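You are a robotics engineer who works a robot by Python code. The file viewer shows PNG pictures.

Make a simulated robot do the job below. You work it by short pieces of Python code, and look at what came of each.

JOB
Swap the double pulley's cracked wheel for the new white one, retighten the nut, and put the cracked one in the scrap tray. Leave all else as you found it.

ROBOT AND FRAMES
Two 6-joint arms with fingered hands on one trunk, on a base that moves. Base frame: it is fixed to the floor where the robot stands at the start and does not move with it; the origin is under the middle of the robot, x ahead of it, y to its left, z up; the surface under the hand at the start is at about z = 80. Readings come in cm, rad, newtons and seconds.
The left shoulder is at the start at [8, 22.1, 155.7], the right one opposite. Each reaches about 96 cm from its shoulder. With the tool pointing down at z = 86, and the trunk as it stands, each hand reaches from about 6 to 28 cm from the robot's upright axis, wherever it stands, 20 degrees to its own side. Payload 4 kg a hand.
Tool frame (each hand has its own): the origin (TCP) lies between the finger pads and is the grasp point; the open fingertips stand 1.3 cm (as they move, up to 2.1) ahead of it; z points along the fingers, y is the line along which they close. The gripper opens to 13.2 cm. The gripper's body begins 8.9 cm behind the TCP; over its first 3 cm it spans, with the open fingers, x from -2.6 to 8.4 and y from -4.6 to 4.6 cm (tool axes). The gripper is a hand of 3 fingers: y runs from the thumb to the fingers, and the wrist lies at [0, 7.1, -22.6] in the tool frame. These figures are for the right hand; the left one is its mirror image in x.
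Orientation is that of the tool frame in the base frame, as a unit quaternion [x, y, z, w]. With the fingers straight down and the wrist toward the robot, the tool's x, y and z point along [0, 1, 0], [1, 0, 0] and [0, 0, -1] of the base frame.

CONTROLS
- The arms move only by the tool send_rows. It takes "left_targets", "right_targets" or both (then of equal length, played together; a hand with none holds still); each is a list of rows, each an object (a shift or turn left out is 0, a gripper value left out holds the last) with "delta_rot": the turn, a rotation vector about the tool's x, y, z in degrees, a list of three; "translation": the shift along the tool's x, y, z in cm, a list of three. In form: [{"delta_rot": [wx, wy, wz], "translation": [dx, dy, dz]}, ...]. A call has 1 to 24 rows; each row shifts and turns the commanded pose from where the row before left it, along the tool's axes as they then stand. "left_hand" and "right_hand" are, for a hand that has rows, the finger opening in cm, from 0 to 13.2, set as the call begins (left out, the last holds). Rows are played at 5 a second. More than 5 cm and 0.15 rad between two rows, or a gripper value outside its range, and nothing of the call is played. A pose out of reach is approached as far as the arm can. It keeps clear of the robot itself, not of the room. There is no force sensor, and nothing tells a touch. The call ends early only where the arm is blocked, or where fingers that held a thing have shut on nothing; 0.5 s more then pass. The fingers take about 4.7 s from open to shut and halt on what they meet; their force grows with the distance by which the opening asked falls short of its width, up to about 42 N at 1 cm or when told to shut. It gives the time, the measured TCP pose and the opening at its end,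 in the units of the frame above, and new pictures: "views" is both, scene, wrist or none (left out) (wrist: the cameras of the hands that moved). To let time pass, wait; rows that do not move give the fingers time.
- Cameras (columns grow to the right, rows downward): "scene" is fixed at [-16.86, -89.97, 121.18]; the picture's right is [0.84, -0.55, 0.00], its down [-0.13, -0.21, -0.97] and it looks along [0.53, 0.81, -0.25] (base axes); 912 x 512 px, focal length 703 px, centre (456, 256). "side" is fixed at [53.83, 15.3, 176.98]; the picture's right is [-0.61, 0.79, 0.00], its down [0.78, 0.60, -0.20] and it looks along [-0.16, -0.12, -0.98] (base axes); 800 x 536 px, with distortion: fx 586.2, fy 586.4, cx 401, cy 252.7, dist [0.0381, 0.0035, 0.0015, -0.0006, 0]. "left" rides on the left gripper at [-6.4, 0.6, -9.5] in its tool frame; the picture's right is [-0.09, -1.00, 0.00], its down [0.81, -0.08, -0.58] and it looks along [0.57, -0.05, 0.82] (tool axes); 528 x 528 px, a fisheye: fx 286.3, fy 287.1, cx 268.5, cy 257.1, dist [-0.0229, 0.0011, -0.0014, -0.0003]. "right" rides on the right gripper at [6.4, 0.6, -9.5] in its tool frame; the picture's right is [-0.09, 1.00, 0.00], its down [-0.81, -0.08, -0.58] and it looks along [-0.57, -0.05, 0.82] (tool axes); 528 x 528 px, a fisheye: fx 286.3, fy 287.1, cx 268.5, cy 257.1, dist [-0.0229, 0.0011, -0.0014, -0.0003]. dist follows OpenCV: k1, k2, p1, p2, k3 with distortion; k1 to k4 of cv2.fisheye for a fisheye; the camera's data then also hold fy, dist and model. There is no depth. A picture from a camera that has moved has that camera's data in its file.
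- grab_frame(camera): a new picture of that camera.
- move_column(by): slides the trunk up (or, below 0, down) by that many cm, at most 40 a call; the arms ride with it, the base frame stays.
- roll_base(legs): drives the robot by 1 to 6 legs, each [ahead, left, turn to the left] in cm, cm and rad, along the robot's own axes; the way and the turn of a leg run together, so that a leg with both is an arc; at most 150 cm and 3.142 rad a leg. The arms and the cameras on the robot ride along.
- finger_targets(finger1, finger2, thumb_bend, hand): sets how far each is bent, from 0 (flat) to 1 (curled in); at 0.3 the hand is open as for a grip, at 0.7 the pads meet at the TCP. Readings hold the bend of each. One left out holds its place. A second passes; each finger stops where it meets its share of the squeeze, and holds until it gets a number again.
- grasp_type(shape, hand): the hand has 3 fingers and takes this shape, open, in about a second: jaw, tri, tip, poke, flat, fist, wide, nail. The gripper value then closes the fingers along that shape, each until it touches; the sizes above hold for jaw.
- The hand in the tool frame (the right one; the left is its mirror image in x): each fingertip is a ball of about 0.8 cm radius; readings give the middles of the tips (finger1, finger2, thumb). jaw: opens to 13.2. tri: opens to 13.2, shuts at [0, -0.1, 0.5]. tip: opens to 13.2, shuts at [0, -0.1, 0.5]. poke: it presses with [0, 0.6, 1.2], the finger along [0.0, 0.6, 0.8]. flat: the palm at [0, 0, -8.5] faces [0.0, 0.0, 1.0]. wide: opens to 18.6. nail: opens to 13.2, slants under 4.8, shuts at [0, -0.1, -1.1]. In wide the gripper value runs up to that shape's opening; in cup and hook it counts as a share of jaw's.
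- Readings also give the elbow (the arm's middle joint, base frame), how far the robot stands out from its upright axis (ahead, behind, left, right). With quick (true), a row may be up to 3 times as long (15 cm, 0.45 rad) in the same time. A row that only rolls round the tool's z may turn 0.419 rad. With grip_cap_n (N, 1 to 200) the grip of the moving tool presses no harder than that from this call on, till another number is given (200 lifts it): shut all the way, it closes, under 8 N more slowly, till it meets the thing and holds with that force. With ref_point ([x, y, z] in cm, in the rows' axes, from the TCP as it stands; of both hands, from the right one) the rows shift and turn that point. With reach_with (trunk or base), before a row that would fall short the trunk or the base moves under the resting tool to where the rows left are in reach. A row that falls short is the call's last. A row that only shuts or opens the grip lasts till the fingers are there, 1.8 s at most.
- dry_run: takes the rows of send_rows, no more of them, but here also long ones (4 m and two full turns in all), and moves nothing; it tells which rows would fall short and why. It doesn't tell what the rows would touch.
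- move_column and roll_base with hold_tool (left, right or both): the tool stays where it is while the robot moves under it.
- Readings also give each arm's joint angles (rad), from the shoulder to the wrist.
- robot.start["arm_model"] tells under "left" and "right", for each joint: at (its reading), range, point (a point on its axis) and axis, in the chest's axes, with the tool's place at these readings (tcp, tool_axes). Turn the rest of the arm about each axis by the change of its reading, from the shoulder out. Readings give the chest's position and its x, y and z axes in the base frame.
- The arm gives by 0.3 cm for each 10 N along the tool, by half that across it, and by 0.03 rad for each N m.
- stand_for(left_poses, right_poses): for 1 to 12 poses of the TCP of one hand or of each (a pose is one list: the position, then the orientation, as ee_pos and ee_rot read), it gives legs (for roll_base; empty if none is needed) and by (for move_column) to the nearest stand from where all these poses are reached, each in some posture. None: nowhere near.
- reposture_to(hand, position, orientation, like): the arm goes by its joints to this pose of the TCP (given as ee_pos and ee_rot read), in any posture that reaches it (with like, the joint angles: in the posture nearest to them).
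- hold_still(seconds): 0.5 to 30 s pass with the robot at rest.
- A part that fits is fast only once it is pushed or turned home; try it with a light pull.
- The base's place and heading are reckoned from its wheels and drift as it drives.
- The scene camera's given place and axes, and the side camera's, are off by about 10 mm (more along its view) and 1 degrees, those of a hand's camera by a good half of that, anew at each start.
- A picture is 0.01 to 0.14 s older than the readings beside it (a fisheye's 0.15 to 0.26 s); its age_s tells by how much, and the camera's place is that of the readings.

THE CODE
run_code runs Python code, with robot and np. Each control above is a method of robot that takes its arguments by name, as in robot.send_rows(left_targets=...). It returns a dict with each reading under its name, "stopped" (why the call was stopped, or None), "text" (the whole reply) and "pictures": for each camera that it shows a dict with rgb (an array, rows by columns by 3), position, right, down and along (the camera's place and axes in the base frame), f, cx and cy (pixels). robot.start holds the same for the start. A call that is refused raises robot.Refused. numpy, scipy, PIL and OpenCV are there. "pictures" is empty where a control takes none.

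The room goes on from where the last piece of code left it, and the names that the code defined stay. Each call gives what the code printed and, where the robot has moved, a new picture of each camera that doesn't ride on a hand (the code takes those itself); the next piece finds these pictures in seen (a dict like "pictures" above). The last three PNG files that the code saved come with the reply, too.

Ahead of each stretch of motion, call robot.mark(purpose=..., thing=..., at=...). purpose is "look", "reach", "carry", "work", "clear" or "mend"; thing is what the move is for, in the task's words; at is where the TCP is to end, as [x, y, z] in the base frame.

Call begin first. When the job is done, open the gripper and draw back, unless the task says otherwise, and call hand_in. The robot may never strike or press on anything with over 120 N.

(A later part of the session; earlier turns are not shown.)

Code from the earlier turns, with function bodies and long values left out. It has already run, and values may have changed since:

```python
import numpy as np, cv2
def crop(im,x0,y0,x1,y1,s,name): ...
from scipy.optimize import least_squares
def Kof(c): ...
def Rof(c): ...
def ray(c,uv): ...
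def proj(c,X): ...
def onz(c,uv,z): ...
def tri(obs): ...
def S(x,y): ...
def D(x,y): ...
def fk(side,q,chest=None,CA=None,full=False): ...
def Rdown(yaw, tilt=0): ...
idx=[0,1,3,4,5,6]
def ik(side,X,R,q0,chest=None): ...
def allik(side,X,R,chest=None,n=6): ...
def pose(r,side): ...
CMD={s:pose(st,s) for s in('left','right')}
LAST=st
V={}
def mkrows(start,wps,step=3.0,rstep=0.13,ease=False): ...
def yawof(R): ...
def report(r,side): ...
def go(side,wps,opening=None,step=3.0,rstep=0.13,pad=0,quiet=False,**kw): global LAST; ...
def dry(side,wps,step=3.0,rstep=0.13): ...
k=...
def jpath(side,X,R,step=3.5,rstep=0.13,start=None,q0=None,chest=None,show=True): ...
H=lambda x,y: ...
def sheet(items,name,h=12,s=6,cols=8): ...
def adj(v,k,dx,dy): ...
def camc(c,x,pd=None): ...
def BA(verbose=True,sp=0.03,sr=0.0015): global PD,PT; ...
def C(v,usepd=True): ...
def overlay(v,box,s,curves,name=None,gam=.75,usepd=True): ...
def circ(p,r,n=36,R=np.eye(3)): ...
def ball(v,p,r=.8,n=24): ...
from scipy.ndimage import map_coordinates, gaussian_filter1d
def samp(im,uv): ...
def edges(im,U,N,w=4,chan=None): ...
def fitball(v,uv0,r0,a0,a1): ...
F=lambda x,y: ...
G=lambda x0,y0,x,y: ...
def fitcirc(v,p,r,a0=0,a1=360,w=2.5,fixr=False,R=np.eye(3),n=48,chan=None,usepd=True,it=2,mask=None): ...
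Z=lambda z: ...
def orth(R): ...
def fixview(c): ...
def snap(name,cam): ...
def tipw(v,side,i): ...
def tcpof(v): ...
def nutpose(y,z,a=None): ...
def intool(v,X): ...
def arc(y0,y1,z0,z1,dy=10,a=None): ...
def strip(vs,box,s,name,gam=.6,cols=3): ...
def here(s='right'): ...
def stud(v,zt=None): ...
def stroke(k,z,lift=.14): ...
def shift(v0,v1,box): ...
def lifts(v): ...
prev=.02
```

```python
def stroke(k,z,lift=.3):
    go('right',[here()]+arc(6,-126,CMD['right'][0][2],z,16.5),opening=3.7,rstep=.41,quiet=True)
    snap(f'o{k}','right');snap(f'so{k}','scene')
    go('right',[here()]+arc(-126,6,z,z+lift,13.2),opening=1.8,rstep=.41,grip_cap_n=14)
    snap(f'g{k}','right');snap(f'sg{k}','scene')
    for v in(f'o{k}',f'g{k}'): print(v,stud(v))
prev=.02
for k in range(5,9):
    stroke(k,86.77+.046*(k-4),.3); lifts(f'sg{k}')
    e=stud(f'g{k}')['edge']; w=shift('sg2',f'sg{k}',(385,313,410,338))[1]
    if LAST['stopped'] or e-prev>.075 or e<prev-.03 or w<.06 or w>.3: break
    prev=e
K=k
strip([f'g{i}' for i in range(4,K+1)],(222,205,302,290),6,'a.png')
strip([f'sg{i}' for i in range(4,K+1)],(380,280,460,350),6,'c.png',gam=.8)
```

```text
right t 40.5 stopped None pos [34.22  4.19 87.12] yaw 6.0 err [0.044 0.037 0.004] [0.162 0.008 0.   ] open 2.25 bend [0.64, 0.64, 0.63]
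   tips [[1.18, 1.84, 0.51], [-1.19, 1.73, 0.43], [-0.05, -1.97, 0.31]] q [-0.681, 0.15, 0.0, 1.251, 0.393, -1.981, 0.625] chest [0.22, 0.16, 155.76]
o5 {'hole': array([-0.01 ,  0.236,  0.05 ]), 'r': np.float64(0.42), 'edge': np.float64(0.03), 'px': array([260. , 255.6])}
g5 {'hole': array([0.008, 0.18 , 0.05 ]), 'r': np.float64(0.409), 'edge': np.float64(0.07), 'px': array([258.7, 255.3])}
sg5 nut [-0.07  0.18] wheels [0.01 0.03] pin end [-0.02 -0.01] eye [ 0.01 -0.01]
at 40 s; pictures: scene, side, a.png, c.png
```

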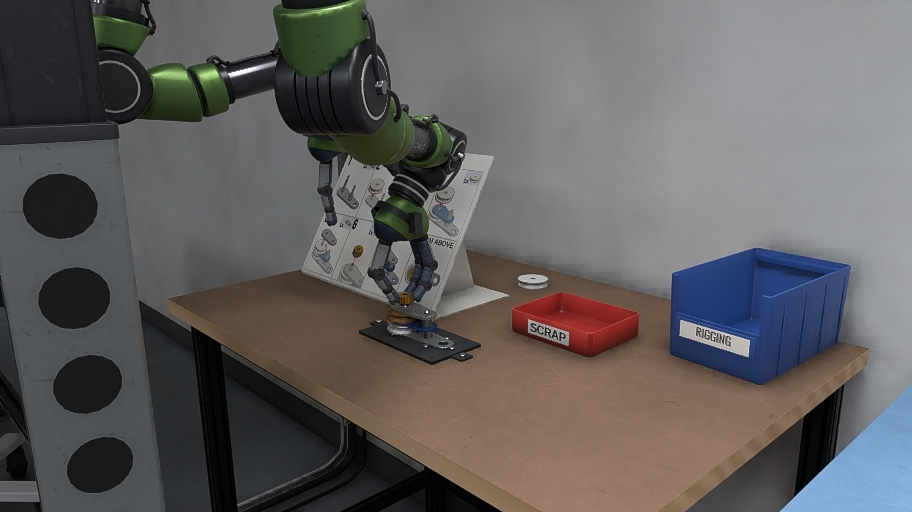

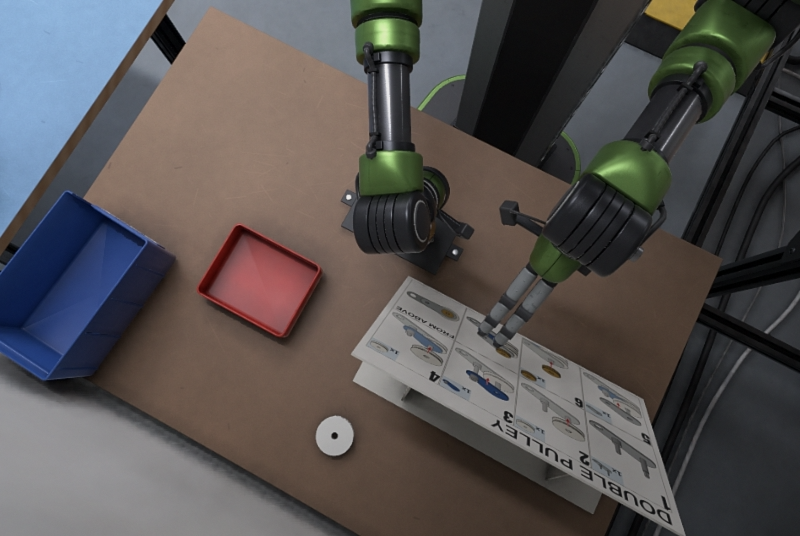

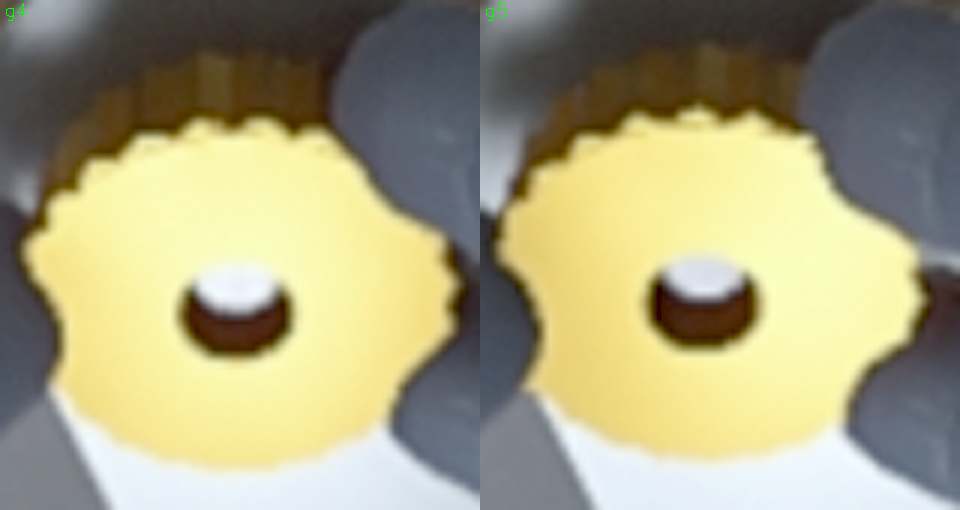

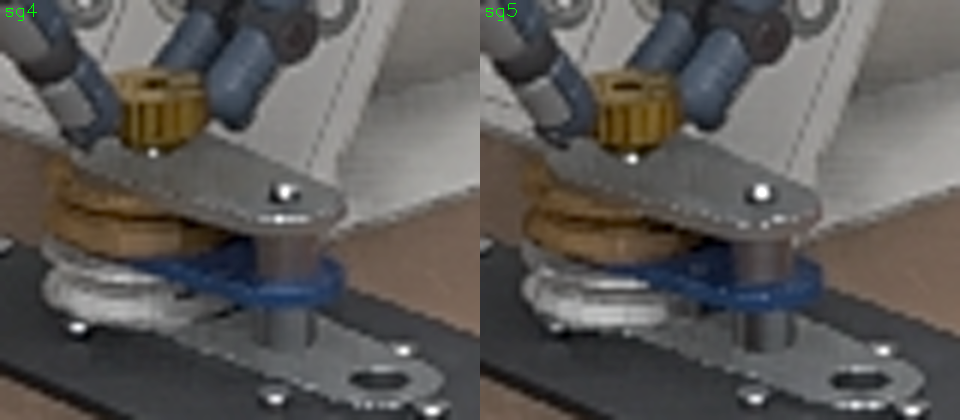

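```python
go('right',[nutpose(6,CMD['right'][0][2]+.25)])
snap('h5','right');snap('sh5','scene');print(stud('h5'));lifts('sh5')
strip(['g4','g5','h5'],(222,205,302,290),6,'a.png')
strip(['sg4','sg5','sh5'],(380,280,460,350),6,'c.png',gam=.8)
```

```text
right t 41.1 stopped None pos [34.18  4.08 87.12] yaw 5.8 err [ 0.004 -0.073 -0.246] [-0.    -0.    -0.162] open 2.25 bend [0.64, 0.64, 0.63]
   tips [[1.18, 1.84, 0.51], [-1.19, 1.73, 0.43], [-0.05, -1.97, 0.31]] q [-0.681, 0.15, 0.0, 1.258, 0.393, -1.986, 0.63] chest [0.21, 0.16, 155.75]
{'hole': array([0.01 , 0.182, 0.05 ]), 'r': np.float64(0.407), 'edge': np.float64(0.07), 'px': array([258.7, 255.3])}
sh5 nut [-0.05  0.34] wheels [-0.06  0.16] pin end [-0.01  0.06] eye [-0.03  0.03]
at 41 s; pictures: scene, side, a.png, c.png
```

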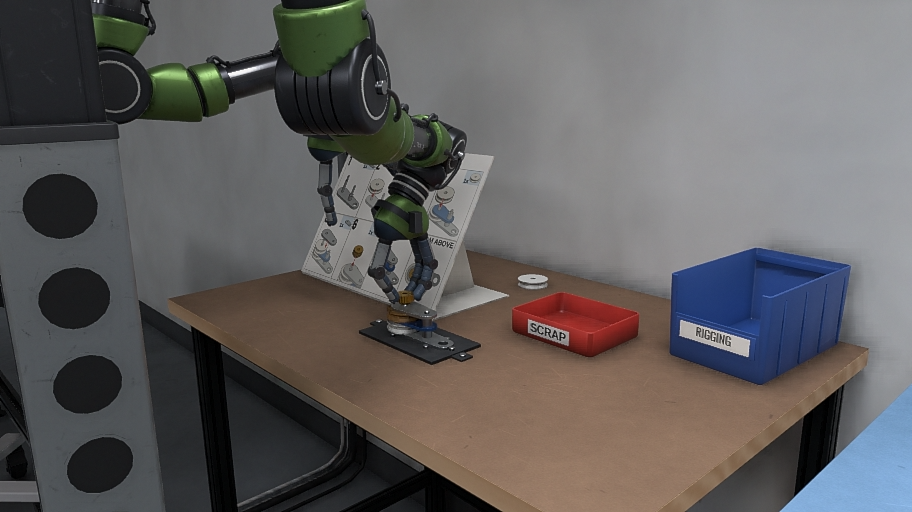

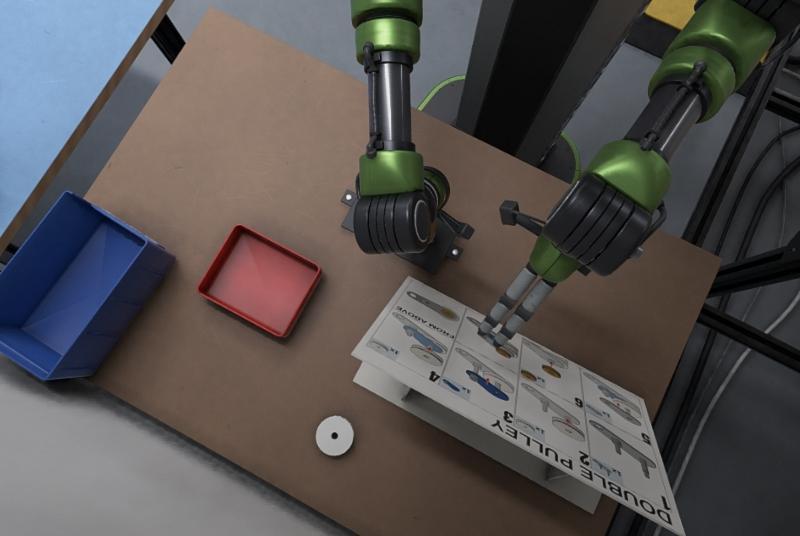

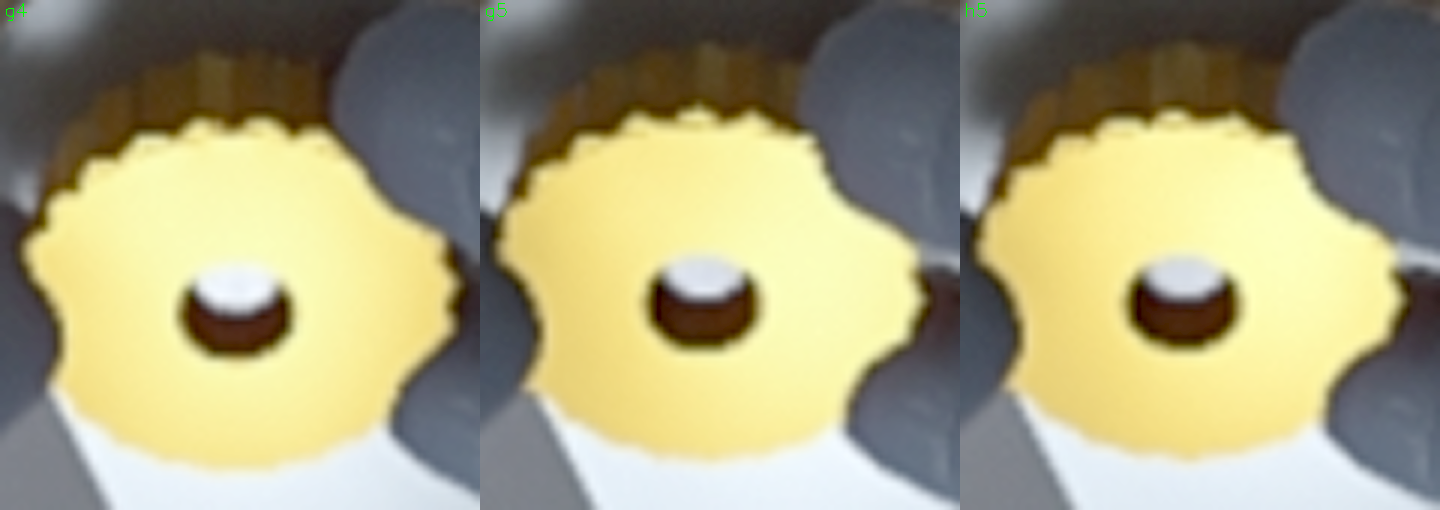

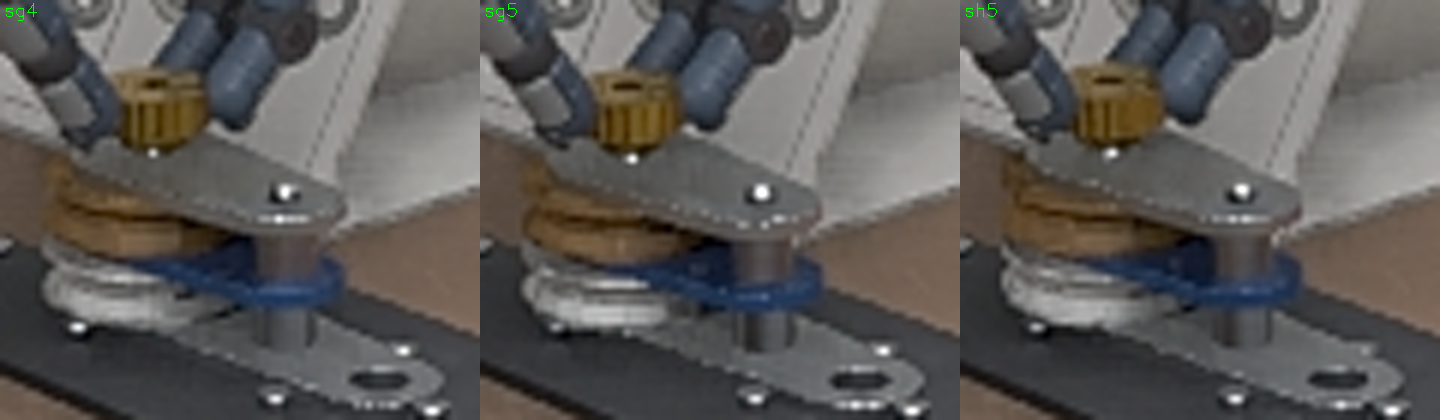

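```python
prev=.07
for k in range(6,10):
    stroke(k,86.77+.046*(k-4),.33); lifts(f'sg{k}')
    e=stud(f'g{k}')['edge']; w=shift('sg2',f'sg{k}',(385,313,410,338))[1]
    if LAST['stopped'] or e-prev>.07 or e<prev-.02 or w<.02 or w>.3: break
    prev=e
K=k
strip([f'g{i}' for i in range(5,K+1)],(222,205,302,290),6,'a.png')
strip([f'sg{i}' for i in range(5,K+1)],(380,280,460,350),6,'c.png',gam=.8)
```

```text
right t 47.9 stopped None pos [34.28  4.12 87.22] yaw 5.9 err [ 0.104 -0.033  0.028] [-0.162 -0.008 -0.085] open 2.15 bend [0.64, 0.64, 0.63]
   tips [[1.16, 1.79, 0.58], [-1.27, 1.73, 0.53], [-0.05, -1.86, 0.35]] q [-0.681, 0.154, 0.0, 1.251, 0.393, -1.986, 0.63] chest [0.05, 0.09, 155.69]
o6 {'hole': array([-0.038,  0.226,  0.05 ]), 'r': np.float64(0.42), 'edge': np.float64(0.09), 'px': array([259.9, 256.1])}
g6 {'hole': array([-0.003,  0.186,  0.05 ]), 'r': np.float64(0.408), 'edge': np.float64(0.09), 'px': array([258.8, 255.5])}
sg6 nut [-0.06  0.23] wheels [0.02 0.04] pin end [0.02 0.01] eye [ 0.02 -0.01]
right t 54.6 stopped None pos [34.06  3.93 87.11] yaw 6.0 err [-0.116 -0.223 -0.128] [ 0.094 -0.239  0.   ] open 2.19 bend [0.64, 0.64, 0.64]
   tips [[1.28, 1.75, 0.44], [-1.17, 1.88, 0.48], [0.01, -1.79, 0.34]] q [-0.682, 0.147, 0.0, 1.26, 0.391, -1.983, 0.628] chest [0.18, 0.09, 155.67]
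o7 {'hole': array([-0.073,  0.185,  0.05 ]), 'r': np.float64(0.423), 'edge': np.float64(0.11), 'px': array([259. , 256.9])}
g7 {'hole': array([-0.131,  0.237,  0.05 ]), 'r': np.float64(0.412), 'edge': np.float64(0.41), 'px': array([260.4, 257.9])}
sg7 nut [0.02 0.36] wheels [-0.02  0.09] pin end [0.03 0.02] eye [ 0.03 -0.01]
at 55 s; pictures: scene, side, a.png, c.png
```

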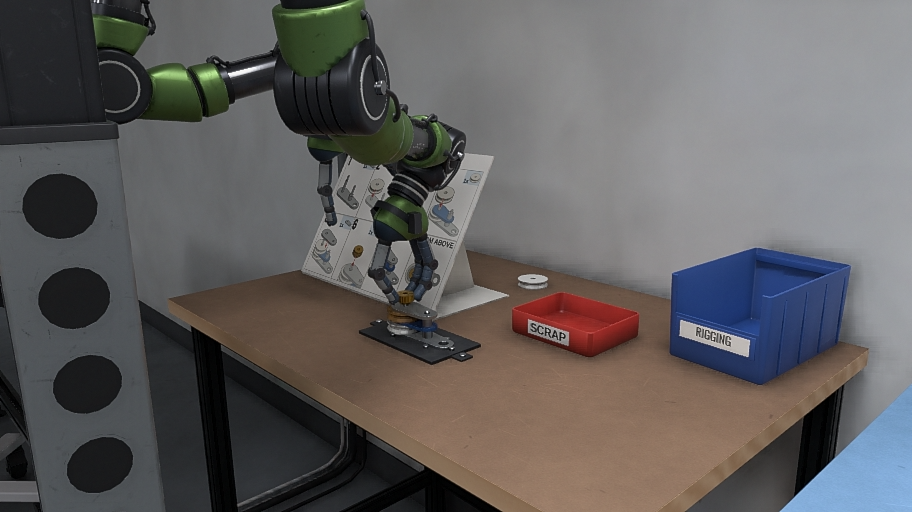

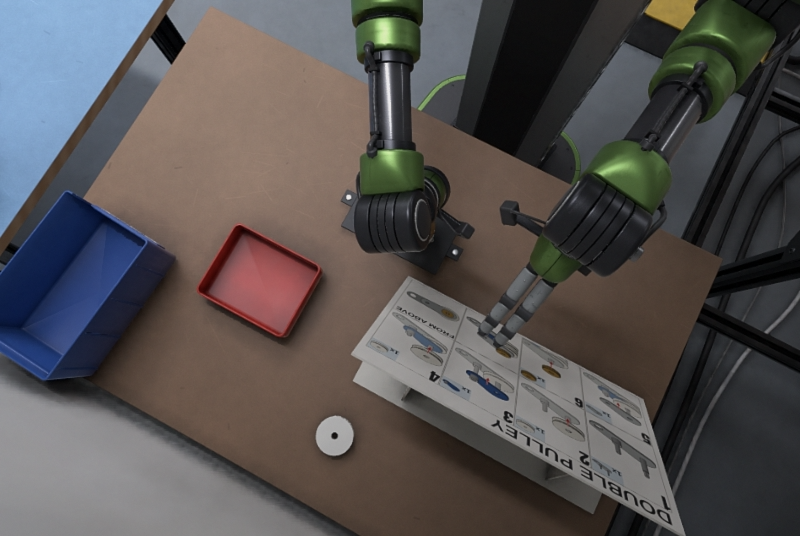

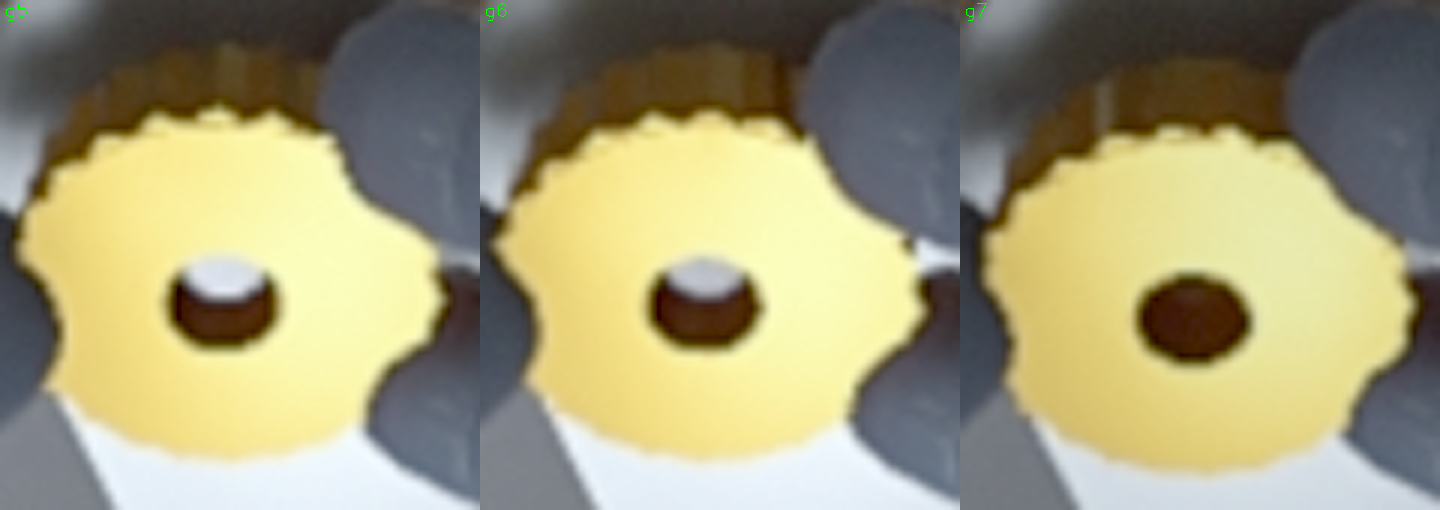

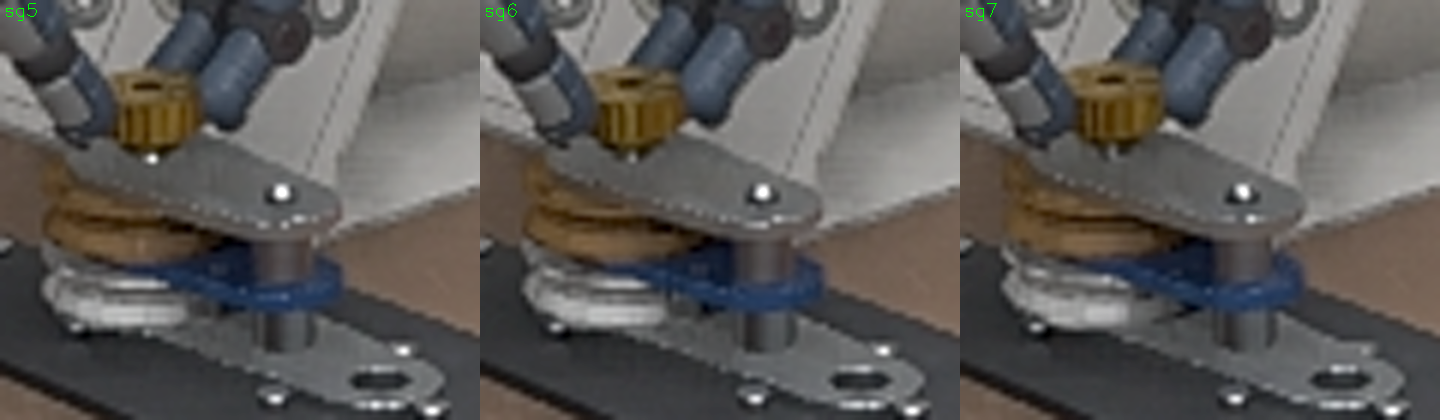

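```python
def avgsnap(name,cam,n=6):
    ims=[snap(name,cam)['rgb'].astype(float) for _ in range(n)]; V[name]['rgb']=np.mean(ims,0).round().astype('uint8'); return V[name]
avgsnap('g7b','right');avgsnap('sg7b','scene');print(V['g7b']['read']['clock'])
strip(['o6','g6','o7','g7','g7b'],(245,240,275,270),14,'a.png',gam=.45)
strip(['sc3','sg6','sg7b'],(382,283,428,340),10,'b.png',gam=.7)
lifts('sg7b')
```

```text
54.6
sg7b nut [0.02 0.36] wheels [-0.02  0.09] pin end [0.03 0.02] eye [ 0.03 -0.01]
at 55 s; pictures: a.png, b.png
```

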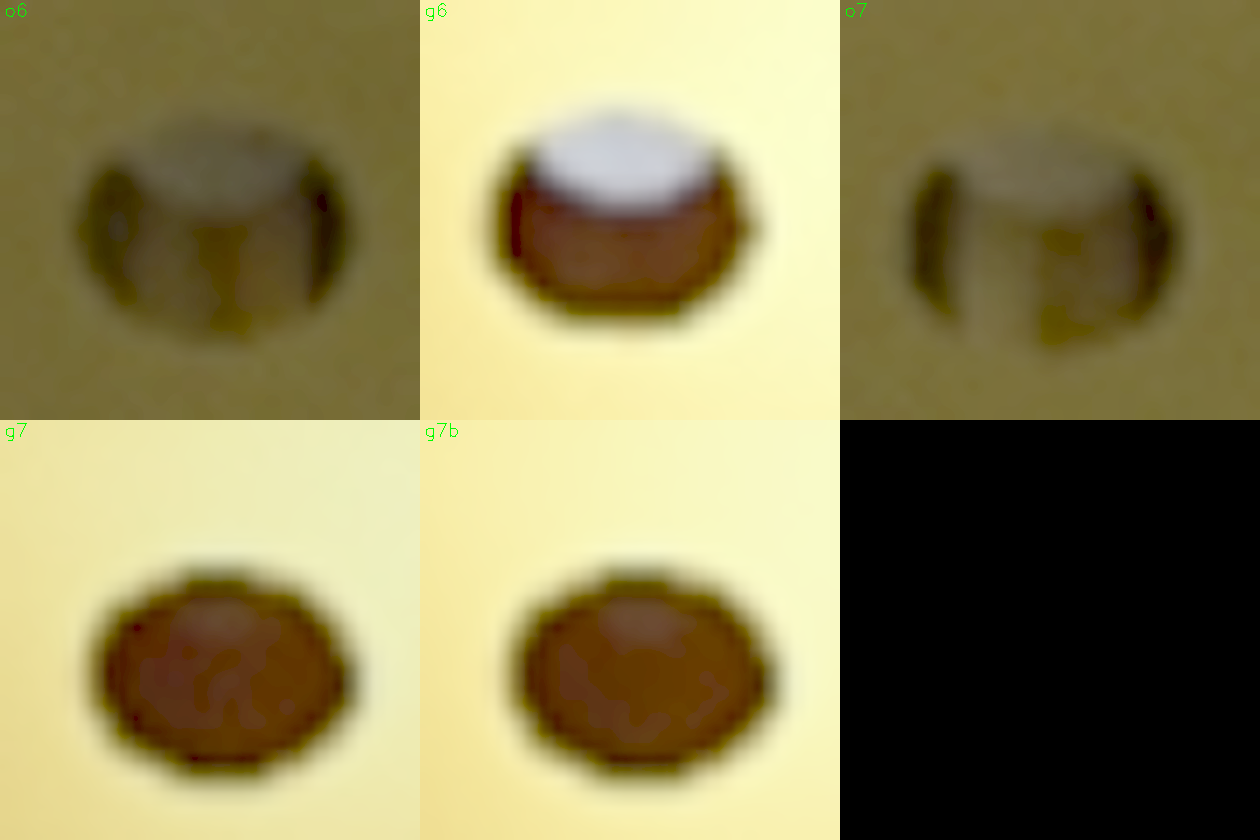

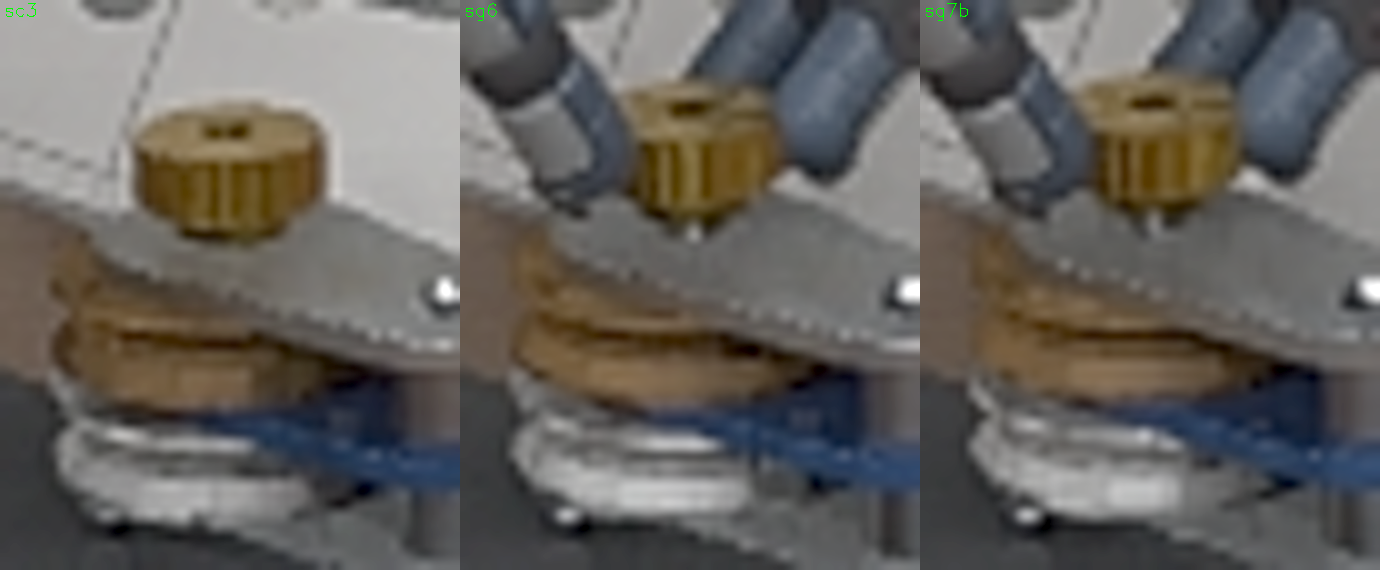

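```python
for k in range(8,11):
    stroke(k,86.77+.046*(k-4),.4); lifts(f'sg{k}')
    w=shift('sg2',f'sg{k}',(385,313,410,338))[1]; n=shift('sg2',f'sg{k}',(398,291,412,305))[1]
    print(k,'gap beyond pitch',n-w-.046*(k-2))
    if LAST['stopped'] or n-w-.046*(k-2)>.09 or w<.03 or w>.3: break
K=k
strip([f'{a}{i}' for i in range(7,K+1) for a in 'og'],(245,240,275,270),10,'a.png',gam=.45,cols=4)
strip([f'sg{i}' for i in range(7,K+1)],(380,280,460,350),6,'c.png',gam=.8)
```

```text
right t 61.6 stopped None pos [34.08  3.96 87.18] yaw 6.0 err [-0.096 -0.193 -0.174] [-0.23  -0.256  0.   ] open 2.23 bend [0.65, 0.64, 0.63]
   tips [[1.22, 1.76, 0.53], [-1.19, 1.79, 0.47], [0.0, -1.88, 0.32]] q [-0.684, 0.15, 0.0, 1.258, 0.389, -1.986, 0.632] chest [0.12, 0.18, 155.54]
o8 {'hole': array([-0.141,  0.125,  0.05 ]), 'r': np.float64(0.427), 'edge': np.float64(0.15), 'px': array([257.8, 258.3])}
g8 {'hole': array([-0.143,  0.123,  0.05 ]), 'r': np.float64(0.414), 'edge': np.float64(0.41), 'px': array([257.8, 258.3])}
sg8 nut [-0.07  0.39] wheels [-0.04  0.1 ] pin end [0.01 0.02] eye [0.01 0.01]
8 gap beyond pitch 0.014000000000000012
right t 68.3 stopped None pos [34.12  3.94 87.25] yaw 5.8 err [-0.056 -0.213 -0.15 ] [-0.239 -0.094 -0.162] open 2.24 bend [0.64, 0.64, 0.64]
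   tips [[1.22, 1.81, 0.5], [-1.17, 1.96, 0.62], [0.03, -1.84, 0.24]] q [-0.682, 0.148, 0.0, 1.262, 0.391, -1.991, 0.635] chest [0.31, 0.06, 155.7]
o9 {'hole': array([-0.124,  0.155,  0.05 ]), 'r': np.float64(0.422), 'edge': np.float64(0.21), 'px': array([258.4, 257.9])}
g9 {'hole': array([-0.109,  0.246,  0.05 ]), 'r': np.float64(0.414), 'edge': np.float64(0.4), 'px': array([260.5, 257.4])}
sg9 nut [-0.01  0.49] wheels [-0.06  0.15] pin end [0.04 0.03] eye [ 0.02 -0.  ]
9 gap beyond pitch 0.01799999999999996
right t 75.2 stopped None pos [34.07  4.05 87.42] yaw 5.7 err [-0.106 -0.103 -0.026] [-0.008  0.162 -0.324] open 2.41 bend [0.65, 0.65, 0.62]
   tips [[1.16, 1.61, 0.44], [-1.17, 1.79, 0.4], [-0.02, -1.93, 0.28]] q [-0.681, 0.147, 0.0, 1.267, 0.396, -1.993, 0.634] chest [0.29, 0.17, 155.78]
o10 {'hole': array([-0.103,  0.07 ,  0.05 ]), 'r': np.float64(0.424), 'edge': np.float64(0.19), 'px': array([256.4, 257.7])}
g10 {'hole': array([-0.147,  0.106,  0.05 ]), 'r': np.float64(0.406), 'edge': np.float64(0.4), 'px': array([257.4, 258.4])}
sg10 nut [-0.11  0.54] wheels [-0.07  0.13] pin end [-0.01  0.04] eye [0.02 0.04]
10 gap beyond pitch 0.04200000000000004
at 75 s; pictures: scene, side, a.png, c.png
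```

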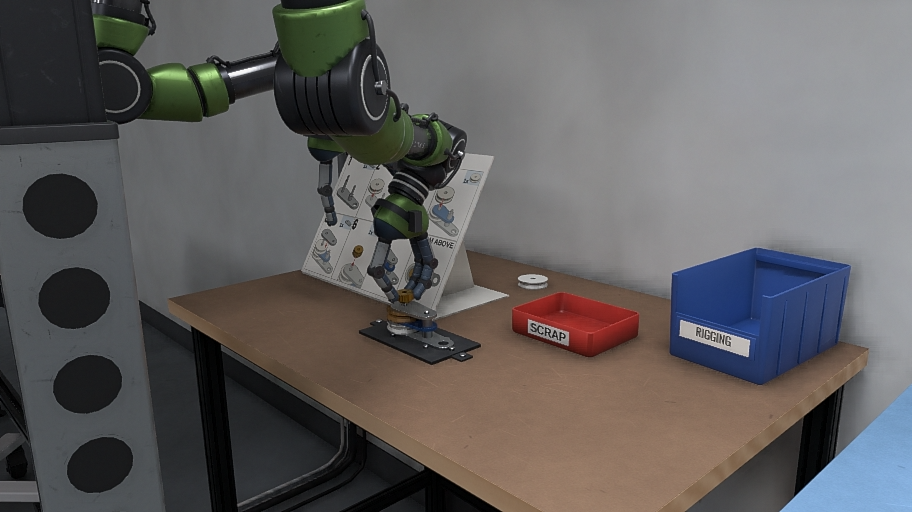

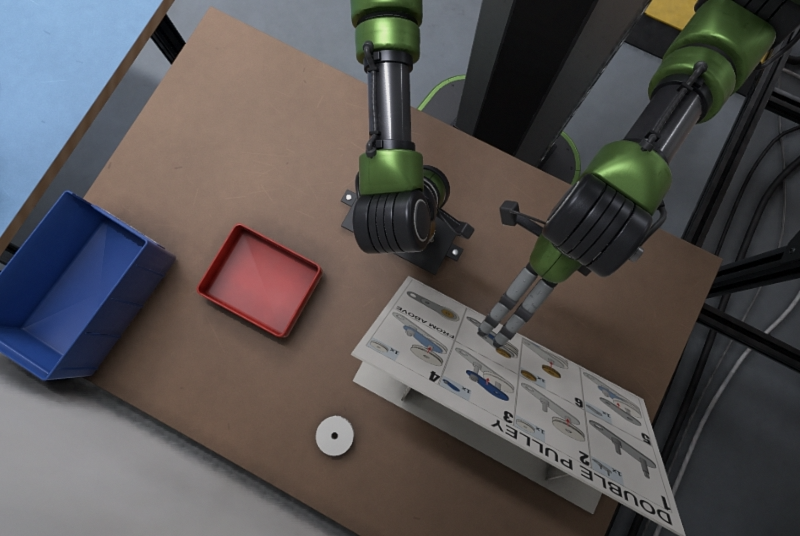

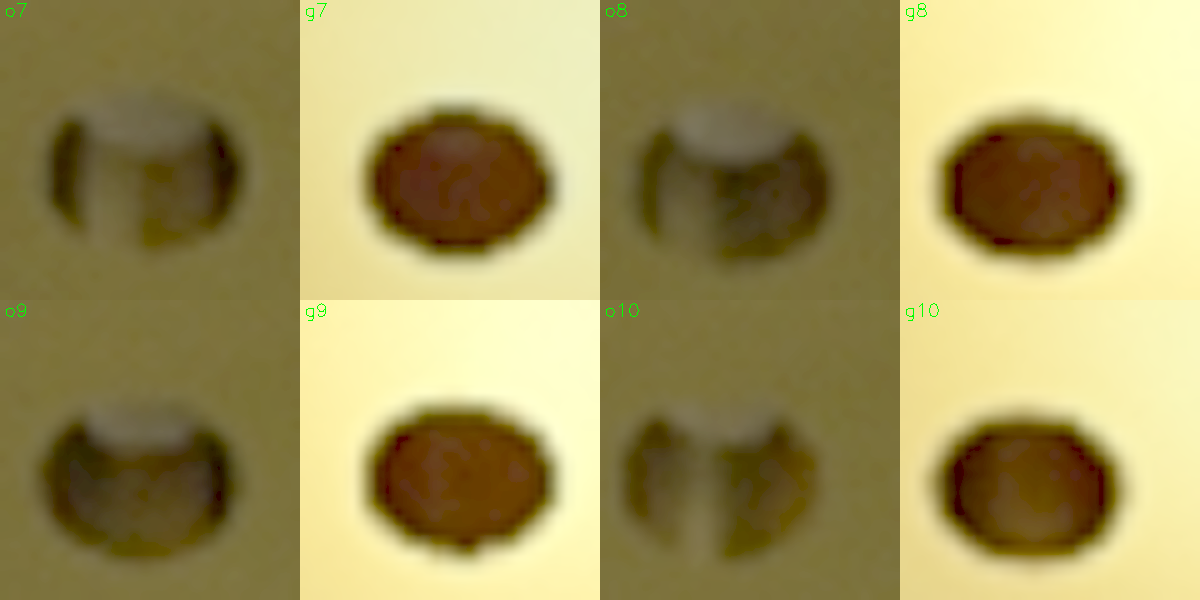

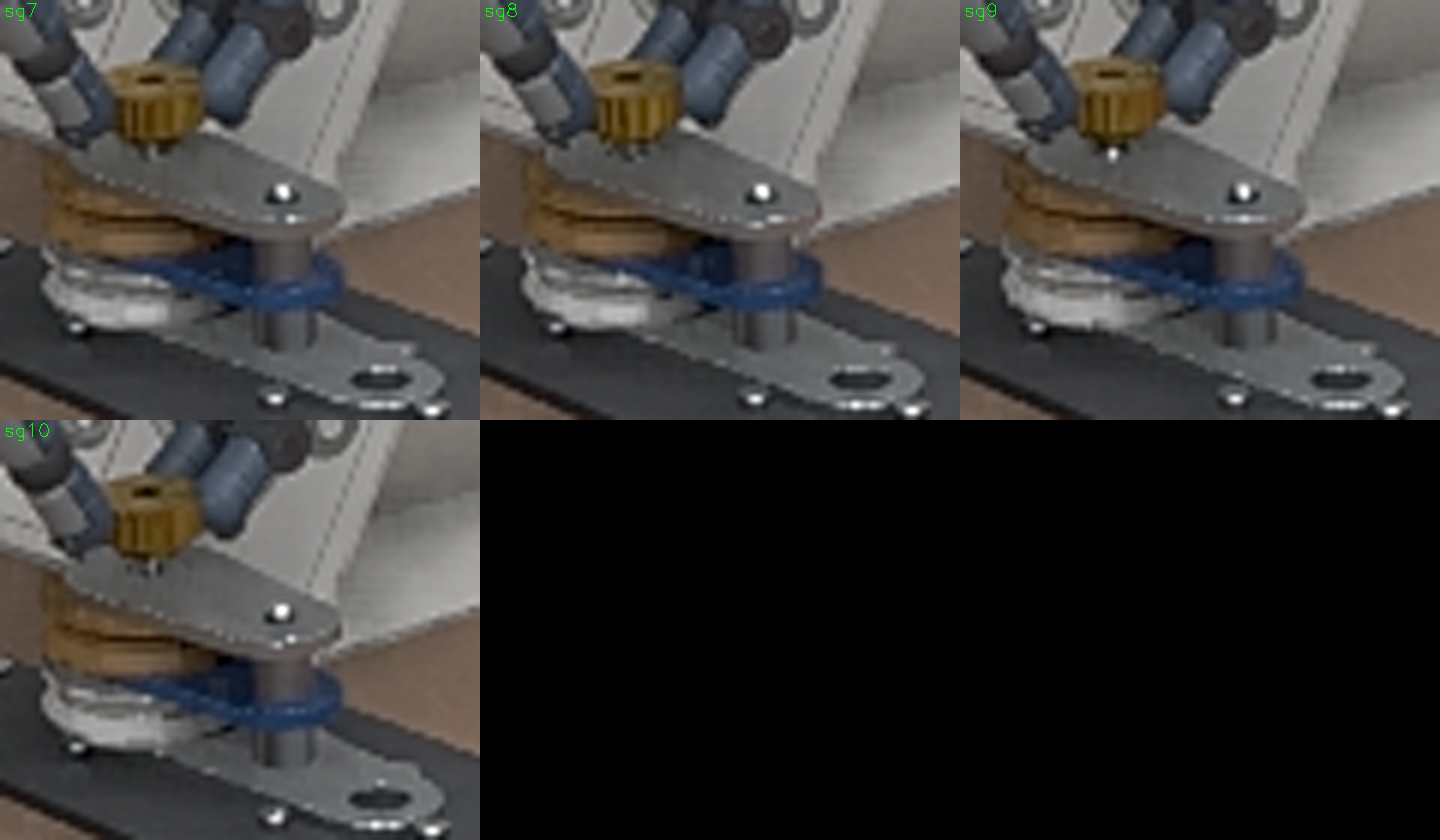

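```python
def rebase(side,d): CMD[side]=(CMD[side][0]+np.array(d,float),CMD[side][1])
def arc2(y1,z1,dy=13.2,a=None):
    p,R=CMD['right']; y0=yawof(R); off=p-nutpose(y0,p[2],a)[0]; A=arc(y0,y1,p[2],z1,dy+1e-3,a)
    return [(x+off*(1-(i+1)/len(A)),Q) for i,(x,Q) in enumerate(A)]
def track(v,g=.3): s=V[v]['cam']; e=V[v]['tcp'][0]-CMD[s][0]; rebase(s,g*e); return e
rebase('right',[-.09,-.15,-.08])
def stroke(k,z,lift=.3):
    go('right',[here()]+arc2(-126,z,16.5),opening=3.7,rstep=.41,quiet=True)
    snap(f'o{k}','right');snap(f'so{k}','scene'); e1=track(f'o{k}',.2)
    go('right',[here()]+arc2(6,z+lift),opening=1.8,rstep=.41,grip_cap_n=14,quiet=True)
    snap(f'g{k}','right');snap(f'sg{k}','scene'); e2=track(f'g{k}',.15)
    print(k,e1,e2,stud(f'o{k}')['hole'],stud(f'o{k}')['edge'],stud(f'g{k}')['hole'],LAST['right_opening'])
for k in range(11,16):
    stroke(k,86.75+.046*(k-4),.35); lifts(f'sg{k}')
    w=shift('sg2',f'sg{k}',(385,313,410,338))[1]; n=shift('sg2',f'sg{k}',(398,291,412,305))[1]
    print(k,'gap beyond pitch',n-w-.046*(k-2))
    if LAST['stopped'] or n-w-.046*(k-2)>.1 or w<.03 or w>.3: break
K=k
strip([f'{a}{i}' for i in range(10,K+1) for a in 'og'],(245,240,275,270),10,'a.png',gam=.45,cols=4)
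strip([f'sg{i}' for i in range(10,K+1)],(380,280,460,350),6,'c.png',gam=.8)
```

```text
11 [ 0.055 -0.155  0.07 ] [ 0.047 -0.098 -0.111] [-0.119  0.221  0.05 ] 0.22 [-0.115  0.132  0.05 ] 2.24
sg11 nut [-0.06  0.49] wheels [-0.02  0.06] pin end [0.02 0.  ] eye [ 0.02 -0.01]
11 gap beyond pitch 0.016000000000000014
12 [ 0.027  0.013 -0.069] [-0.009 -0.198  0.096] [-0.05   0.251  0.05 ] 0.43 [-0.038  0.259  0.05 ] 2.34
sg12 nut [0.03 0.78] wheels [-0.09 -0.05] pin end [-0.01 -0.06] eye [ 0.01 -0.02]
12 gap beyond pitch 0.3700000000000001
at 89 s; pictures: scene, side, a.png, c.png
```

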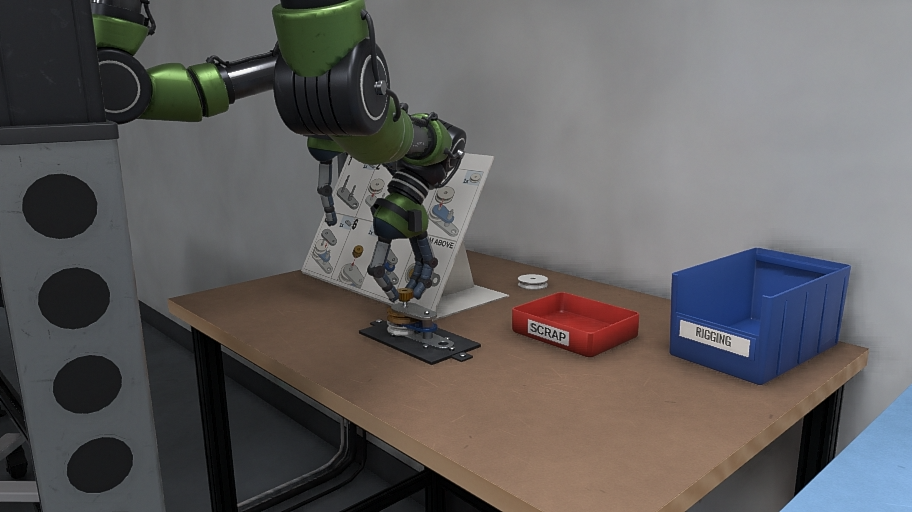

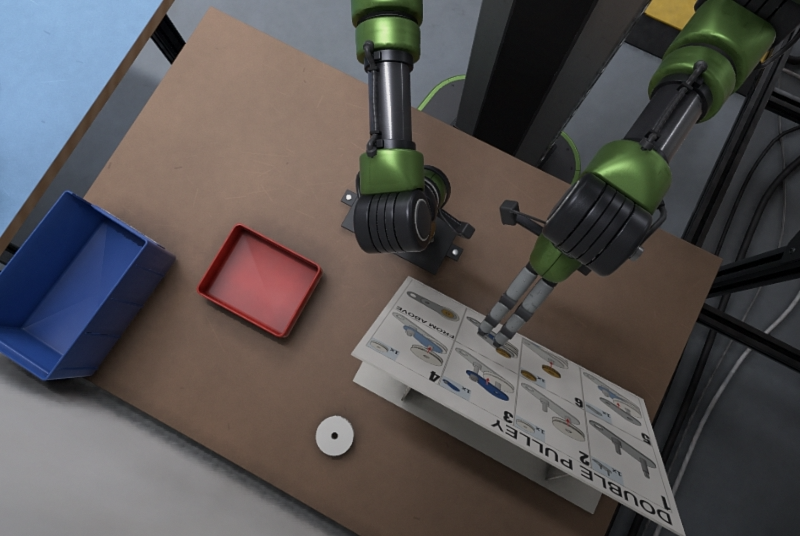

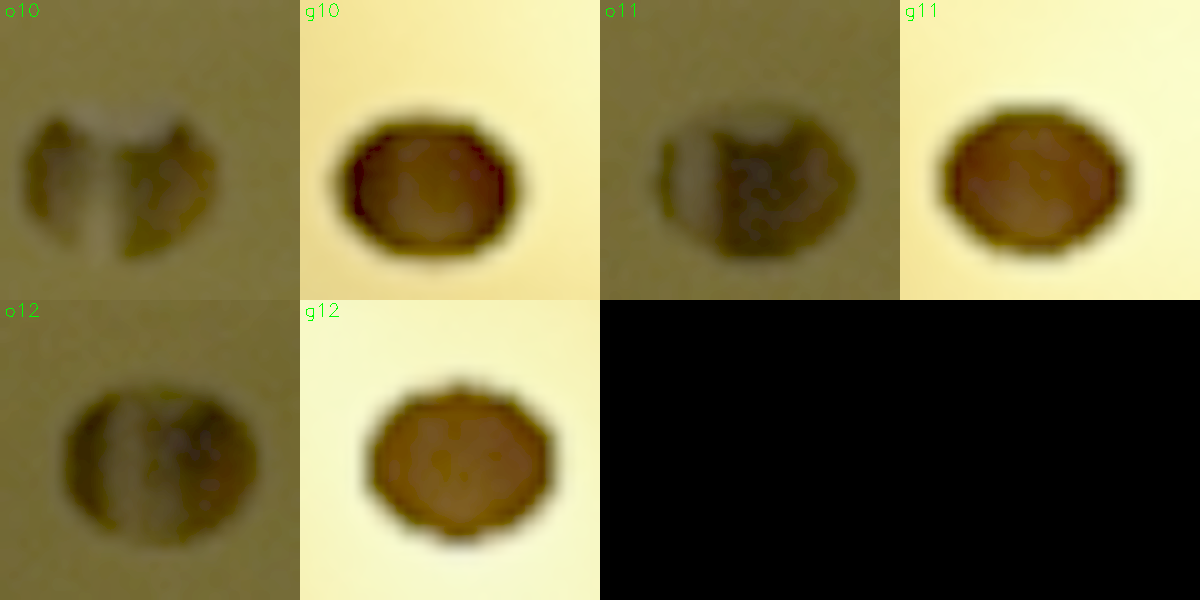

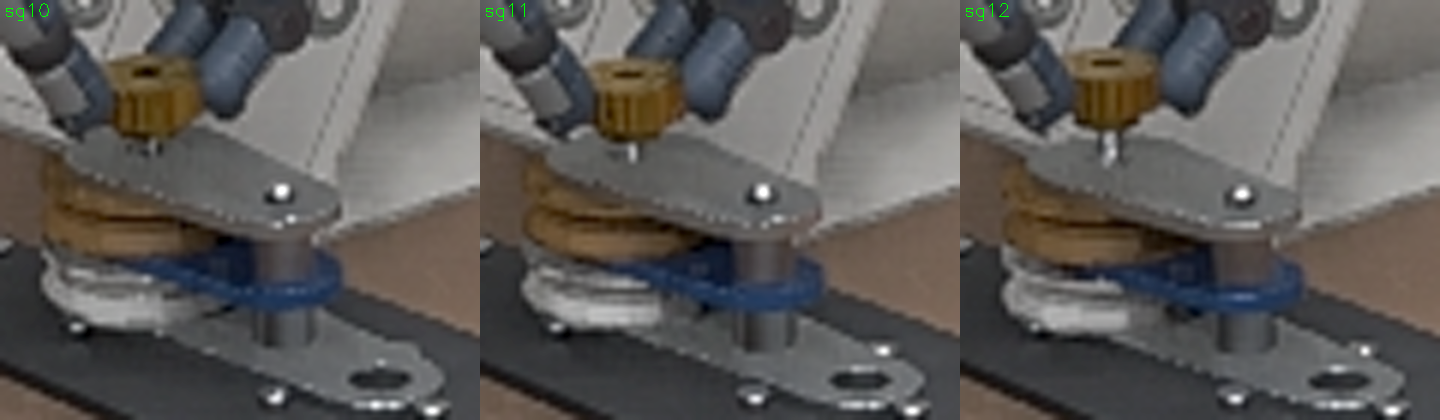

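```python
NSPOT=np.array([36.,-21.,0])
robot.mark(purpose='carry',thing='nut',at=nutpose(-80,81.65,NSPOT)[0].tolist())
W=[nutpose(3,88.3)+(.45,),nutpose(-5,89.3),nutpose(-35,90,np.array([35,-6,0])),nutpose(-72,87,np.array([35.9,-19,0])),nutpose(-80,83.5,NSPOT)]
q=np.array(LAST['right_joint angles']);ok=True
for p,R in mkrows(CMD['right'],W,3,.145)[1]:
    q,e=ik('right',p,R,q); ok&=e<.01; print(p,q[idx],round(e,3))
if ok:
    go('right',W[:2],rstep=.145);snap('n1','right');snap('sn1','scene');print(track('n1',.2)); lifts('sn1')
    if abs(shift('sg2','sn1',(385,313,410,338))[1])<.15:
        go('right',W[2:],rstep=.145);snap('n2','right');snap('sn2','scene');snap('dn2','side');print(track('n2',.3))
        overlay('sn2',(375,285,455,350),14,[],'a.png');overlay('n2',(0,0,528,528),2,[],'b.png')
    strip(['n1'],(180,150,340,340),6,'c.png')
```

```text
[34.175  4.145 87.891] [-0.68   0.15   1.277  0.411 -1.999  0.663] 0.0
[34.175  4.166 88.3  ] [-0.676  0.144  1.297  0.426 -2.002  0.692] 0.0
[34.176  4.203 89.3  ] [-0.659  0.121  1.357  0.496 -1.98   0.828] 0.0
[34.329  1.689 89.475] [-0.591  0.063  1.431  0.528 -1.965  0.897] 0.0
[34.482 -0.824 89.65 ] [-0.518  0.011  1.497  0.555 -1.946  0.958] 0.0
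[34.634 -3.337 89.825] [-0.441 -0.037  1.555  0.577 -1.926  1.012] 0.0
[34.787 -5.851 90.   ] [-0.359 -0.08   1.605  0.596 -1.905  1.059] 0.0
[34.994 -8.431 89.4  ] [-0.27  -0.114  1.621  0.606 -1.867  1.084] 0.0
[ 35.2   -11.012  88.8  ] [-0.178 -0.142  1.63   0.614 -1.831  1.104] 0.0
[ 35.407 -13.592  88.2  ] [-0.083 -0.163  1.633  0.621 -1.796  1.121] 0.0
[ 35.613 -16.172  87.6  ] [ 0.014 -0.178  1.628  0.628 -1.762  1.136] 0.0
[ 35.82  -18.753  87.   ] [ 0.112 -0.186  1.618  0.634 -1.728  1.151] 0.0
[ 35.887 -19.748  85.25 ] [ 0.151 -0.179  1.559  0.639 -1.668  1.144] 0.0
[ 35.955 -20.744  83.5  ] [ 0.189 -0.17   1.496  0.645 -1.608  1.137] 0.0
right t 91.2 stopped None pos [34.14  4.18 89.16] yaw -5.1 err [-0.036 -0.023 -0.14 ] [ 0.162 -0.007 -0.106] open 2.31 bend [0.64, 0.64, 0.63]
   tips [[1.22, 1.94, 0.5], [-1.26, 1.78, 0.55], [0.01, -1.78, 0.32]] q [-0.658, 0.113, 0.0, 1.365, 0.496, -1.977, 0.829] chest [0.17, 0.03, 155.74]
[-0.1   -0.086 -0.155]
sn1 nut [ 0.06 -0.58] wheels [-0.08 -0.06] pin end [-0.   -0.06] eye [ 0.01 -0.01]
right t 94.0 stopped None pos [ 35.87 -20.86  83.33] yaw -80.1 err [-0.085 -0.116 -0.17 ] [ 0.01  -0.114 -0.13 ] open 2.31 bend [0.64, 0.64, 0.63]
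   tips [[1.22, 1.94, 0.5], [-1.26, 1.78, 0.55], [0.01, -1.78, 0.32]] q [0.197, -0.171, 0.0, 1.494, 0.642, -1.607, 1.129] chest [0.19, 0.09, 155.63]
[-0.132 -0.199 -0.058]
at 94 s; pictures: scene, side, a.png, b.png, c.png
```

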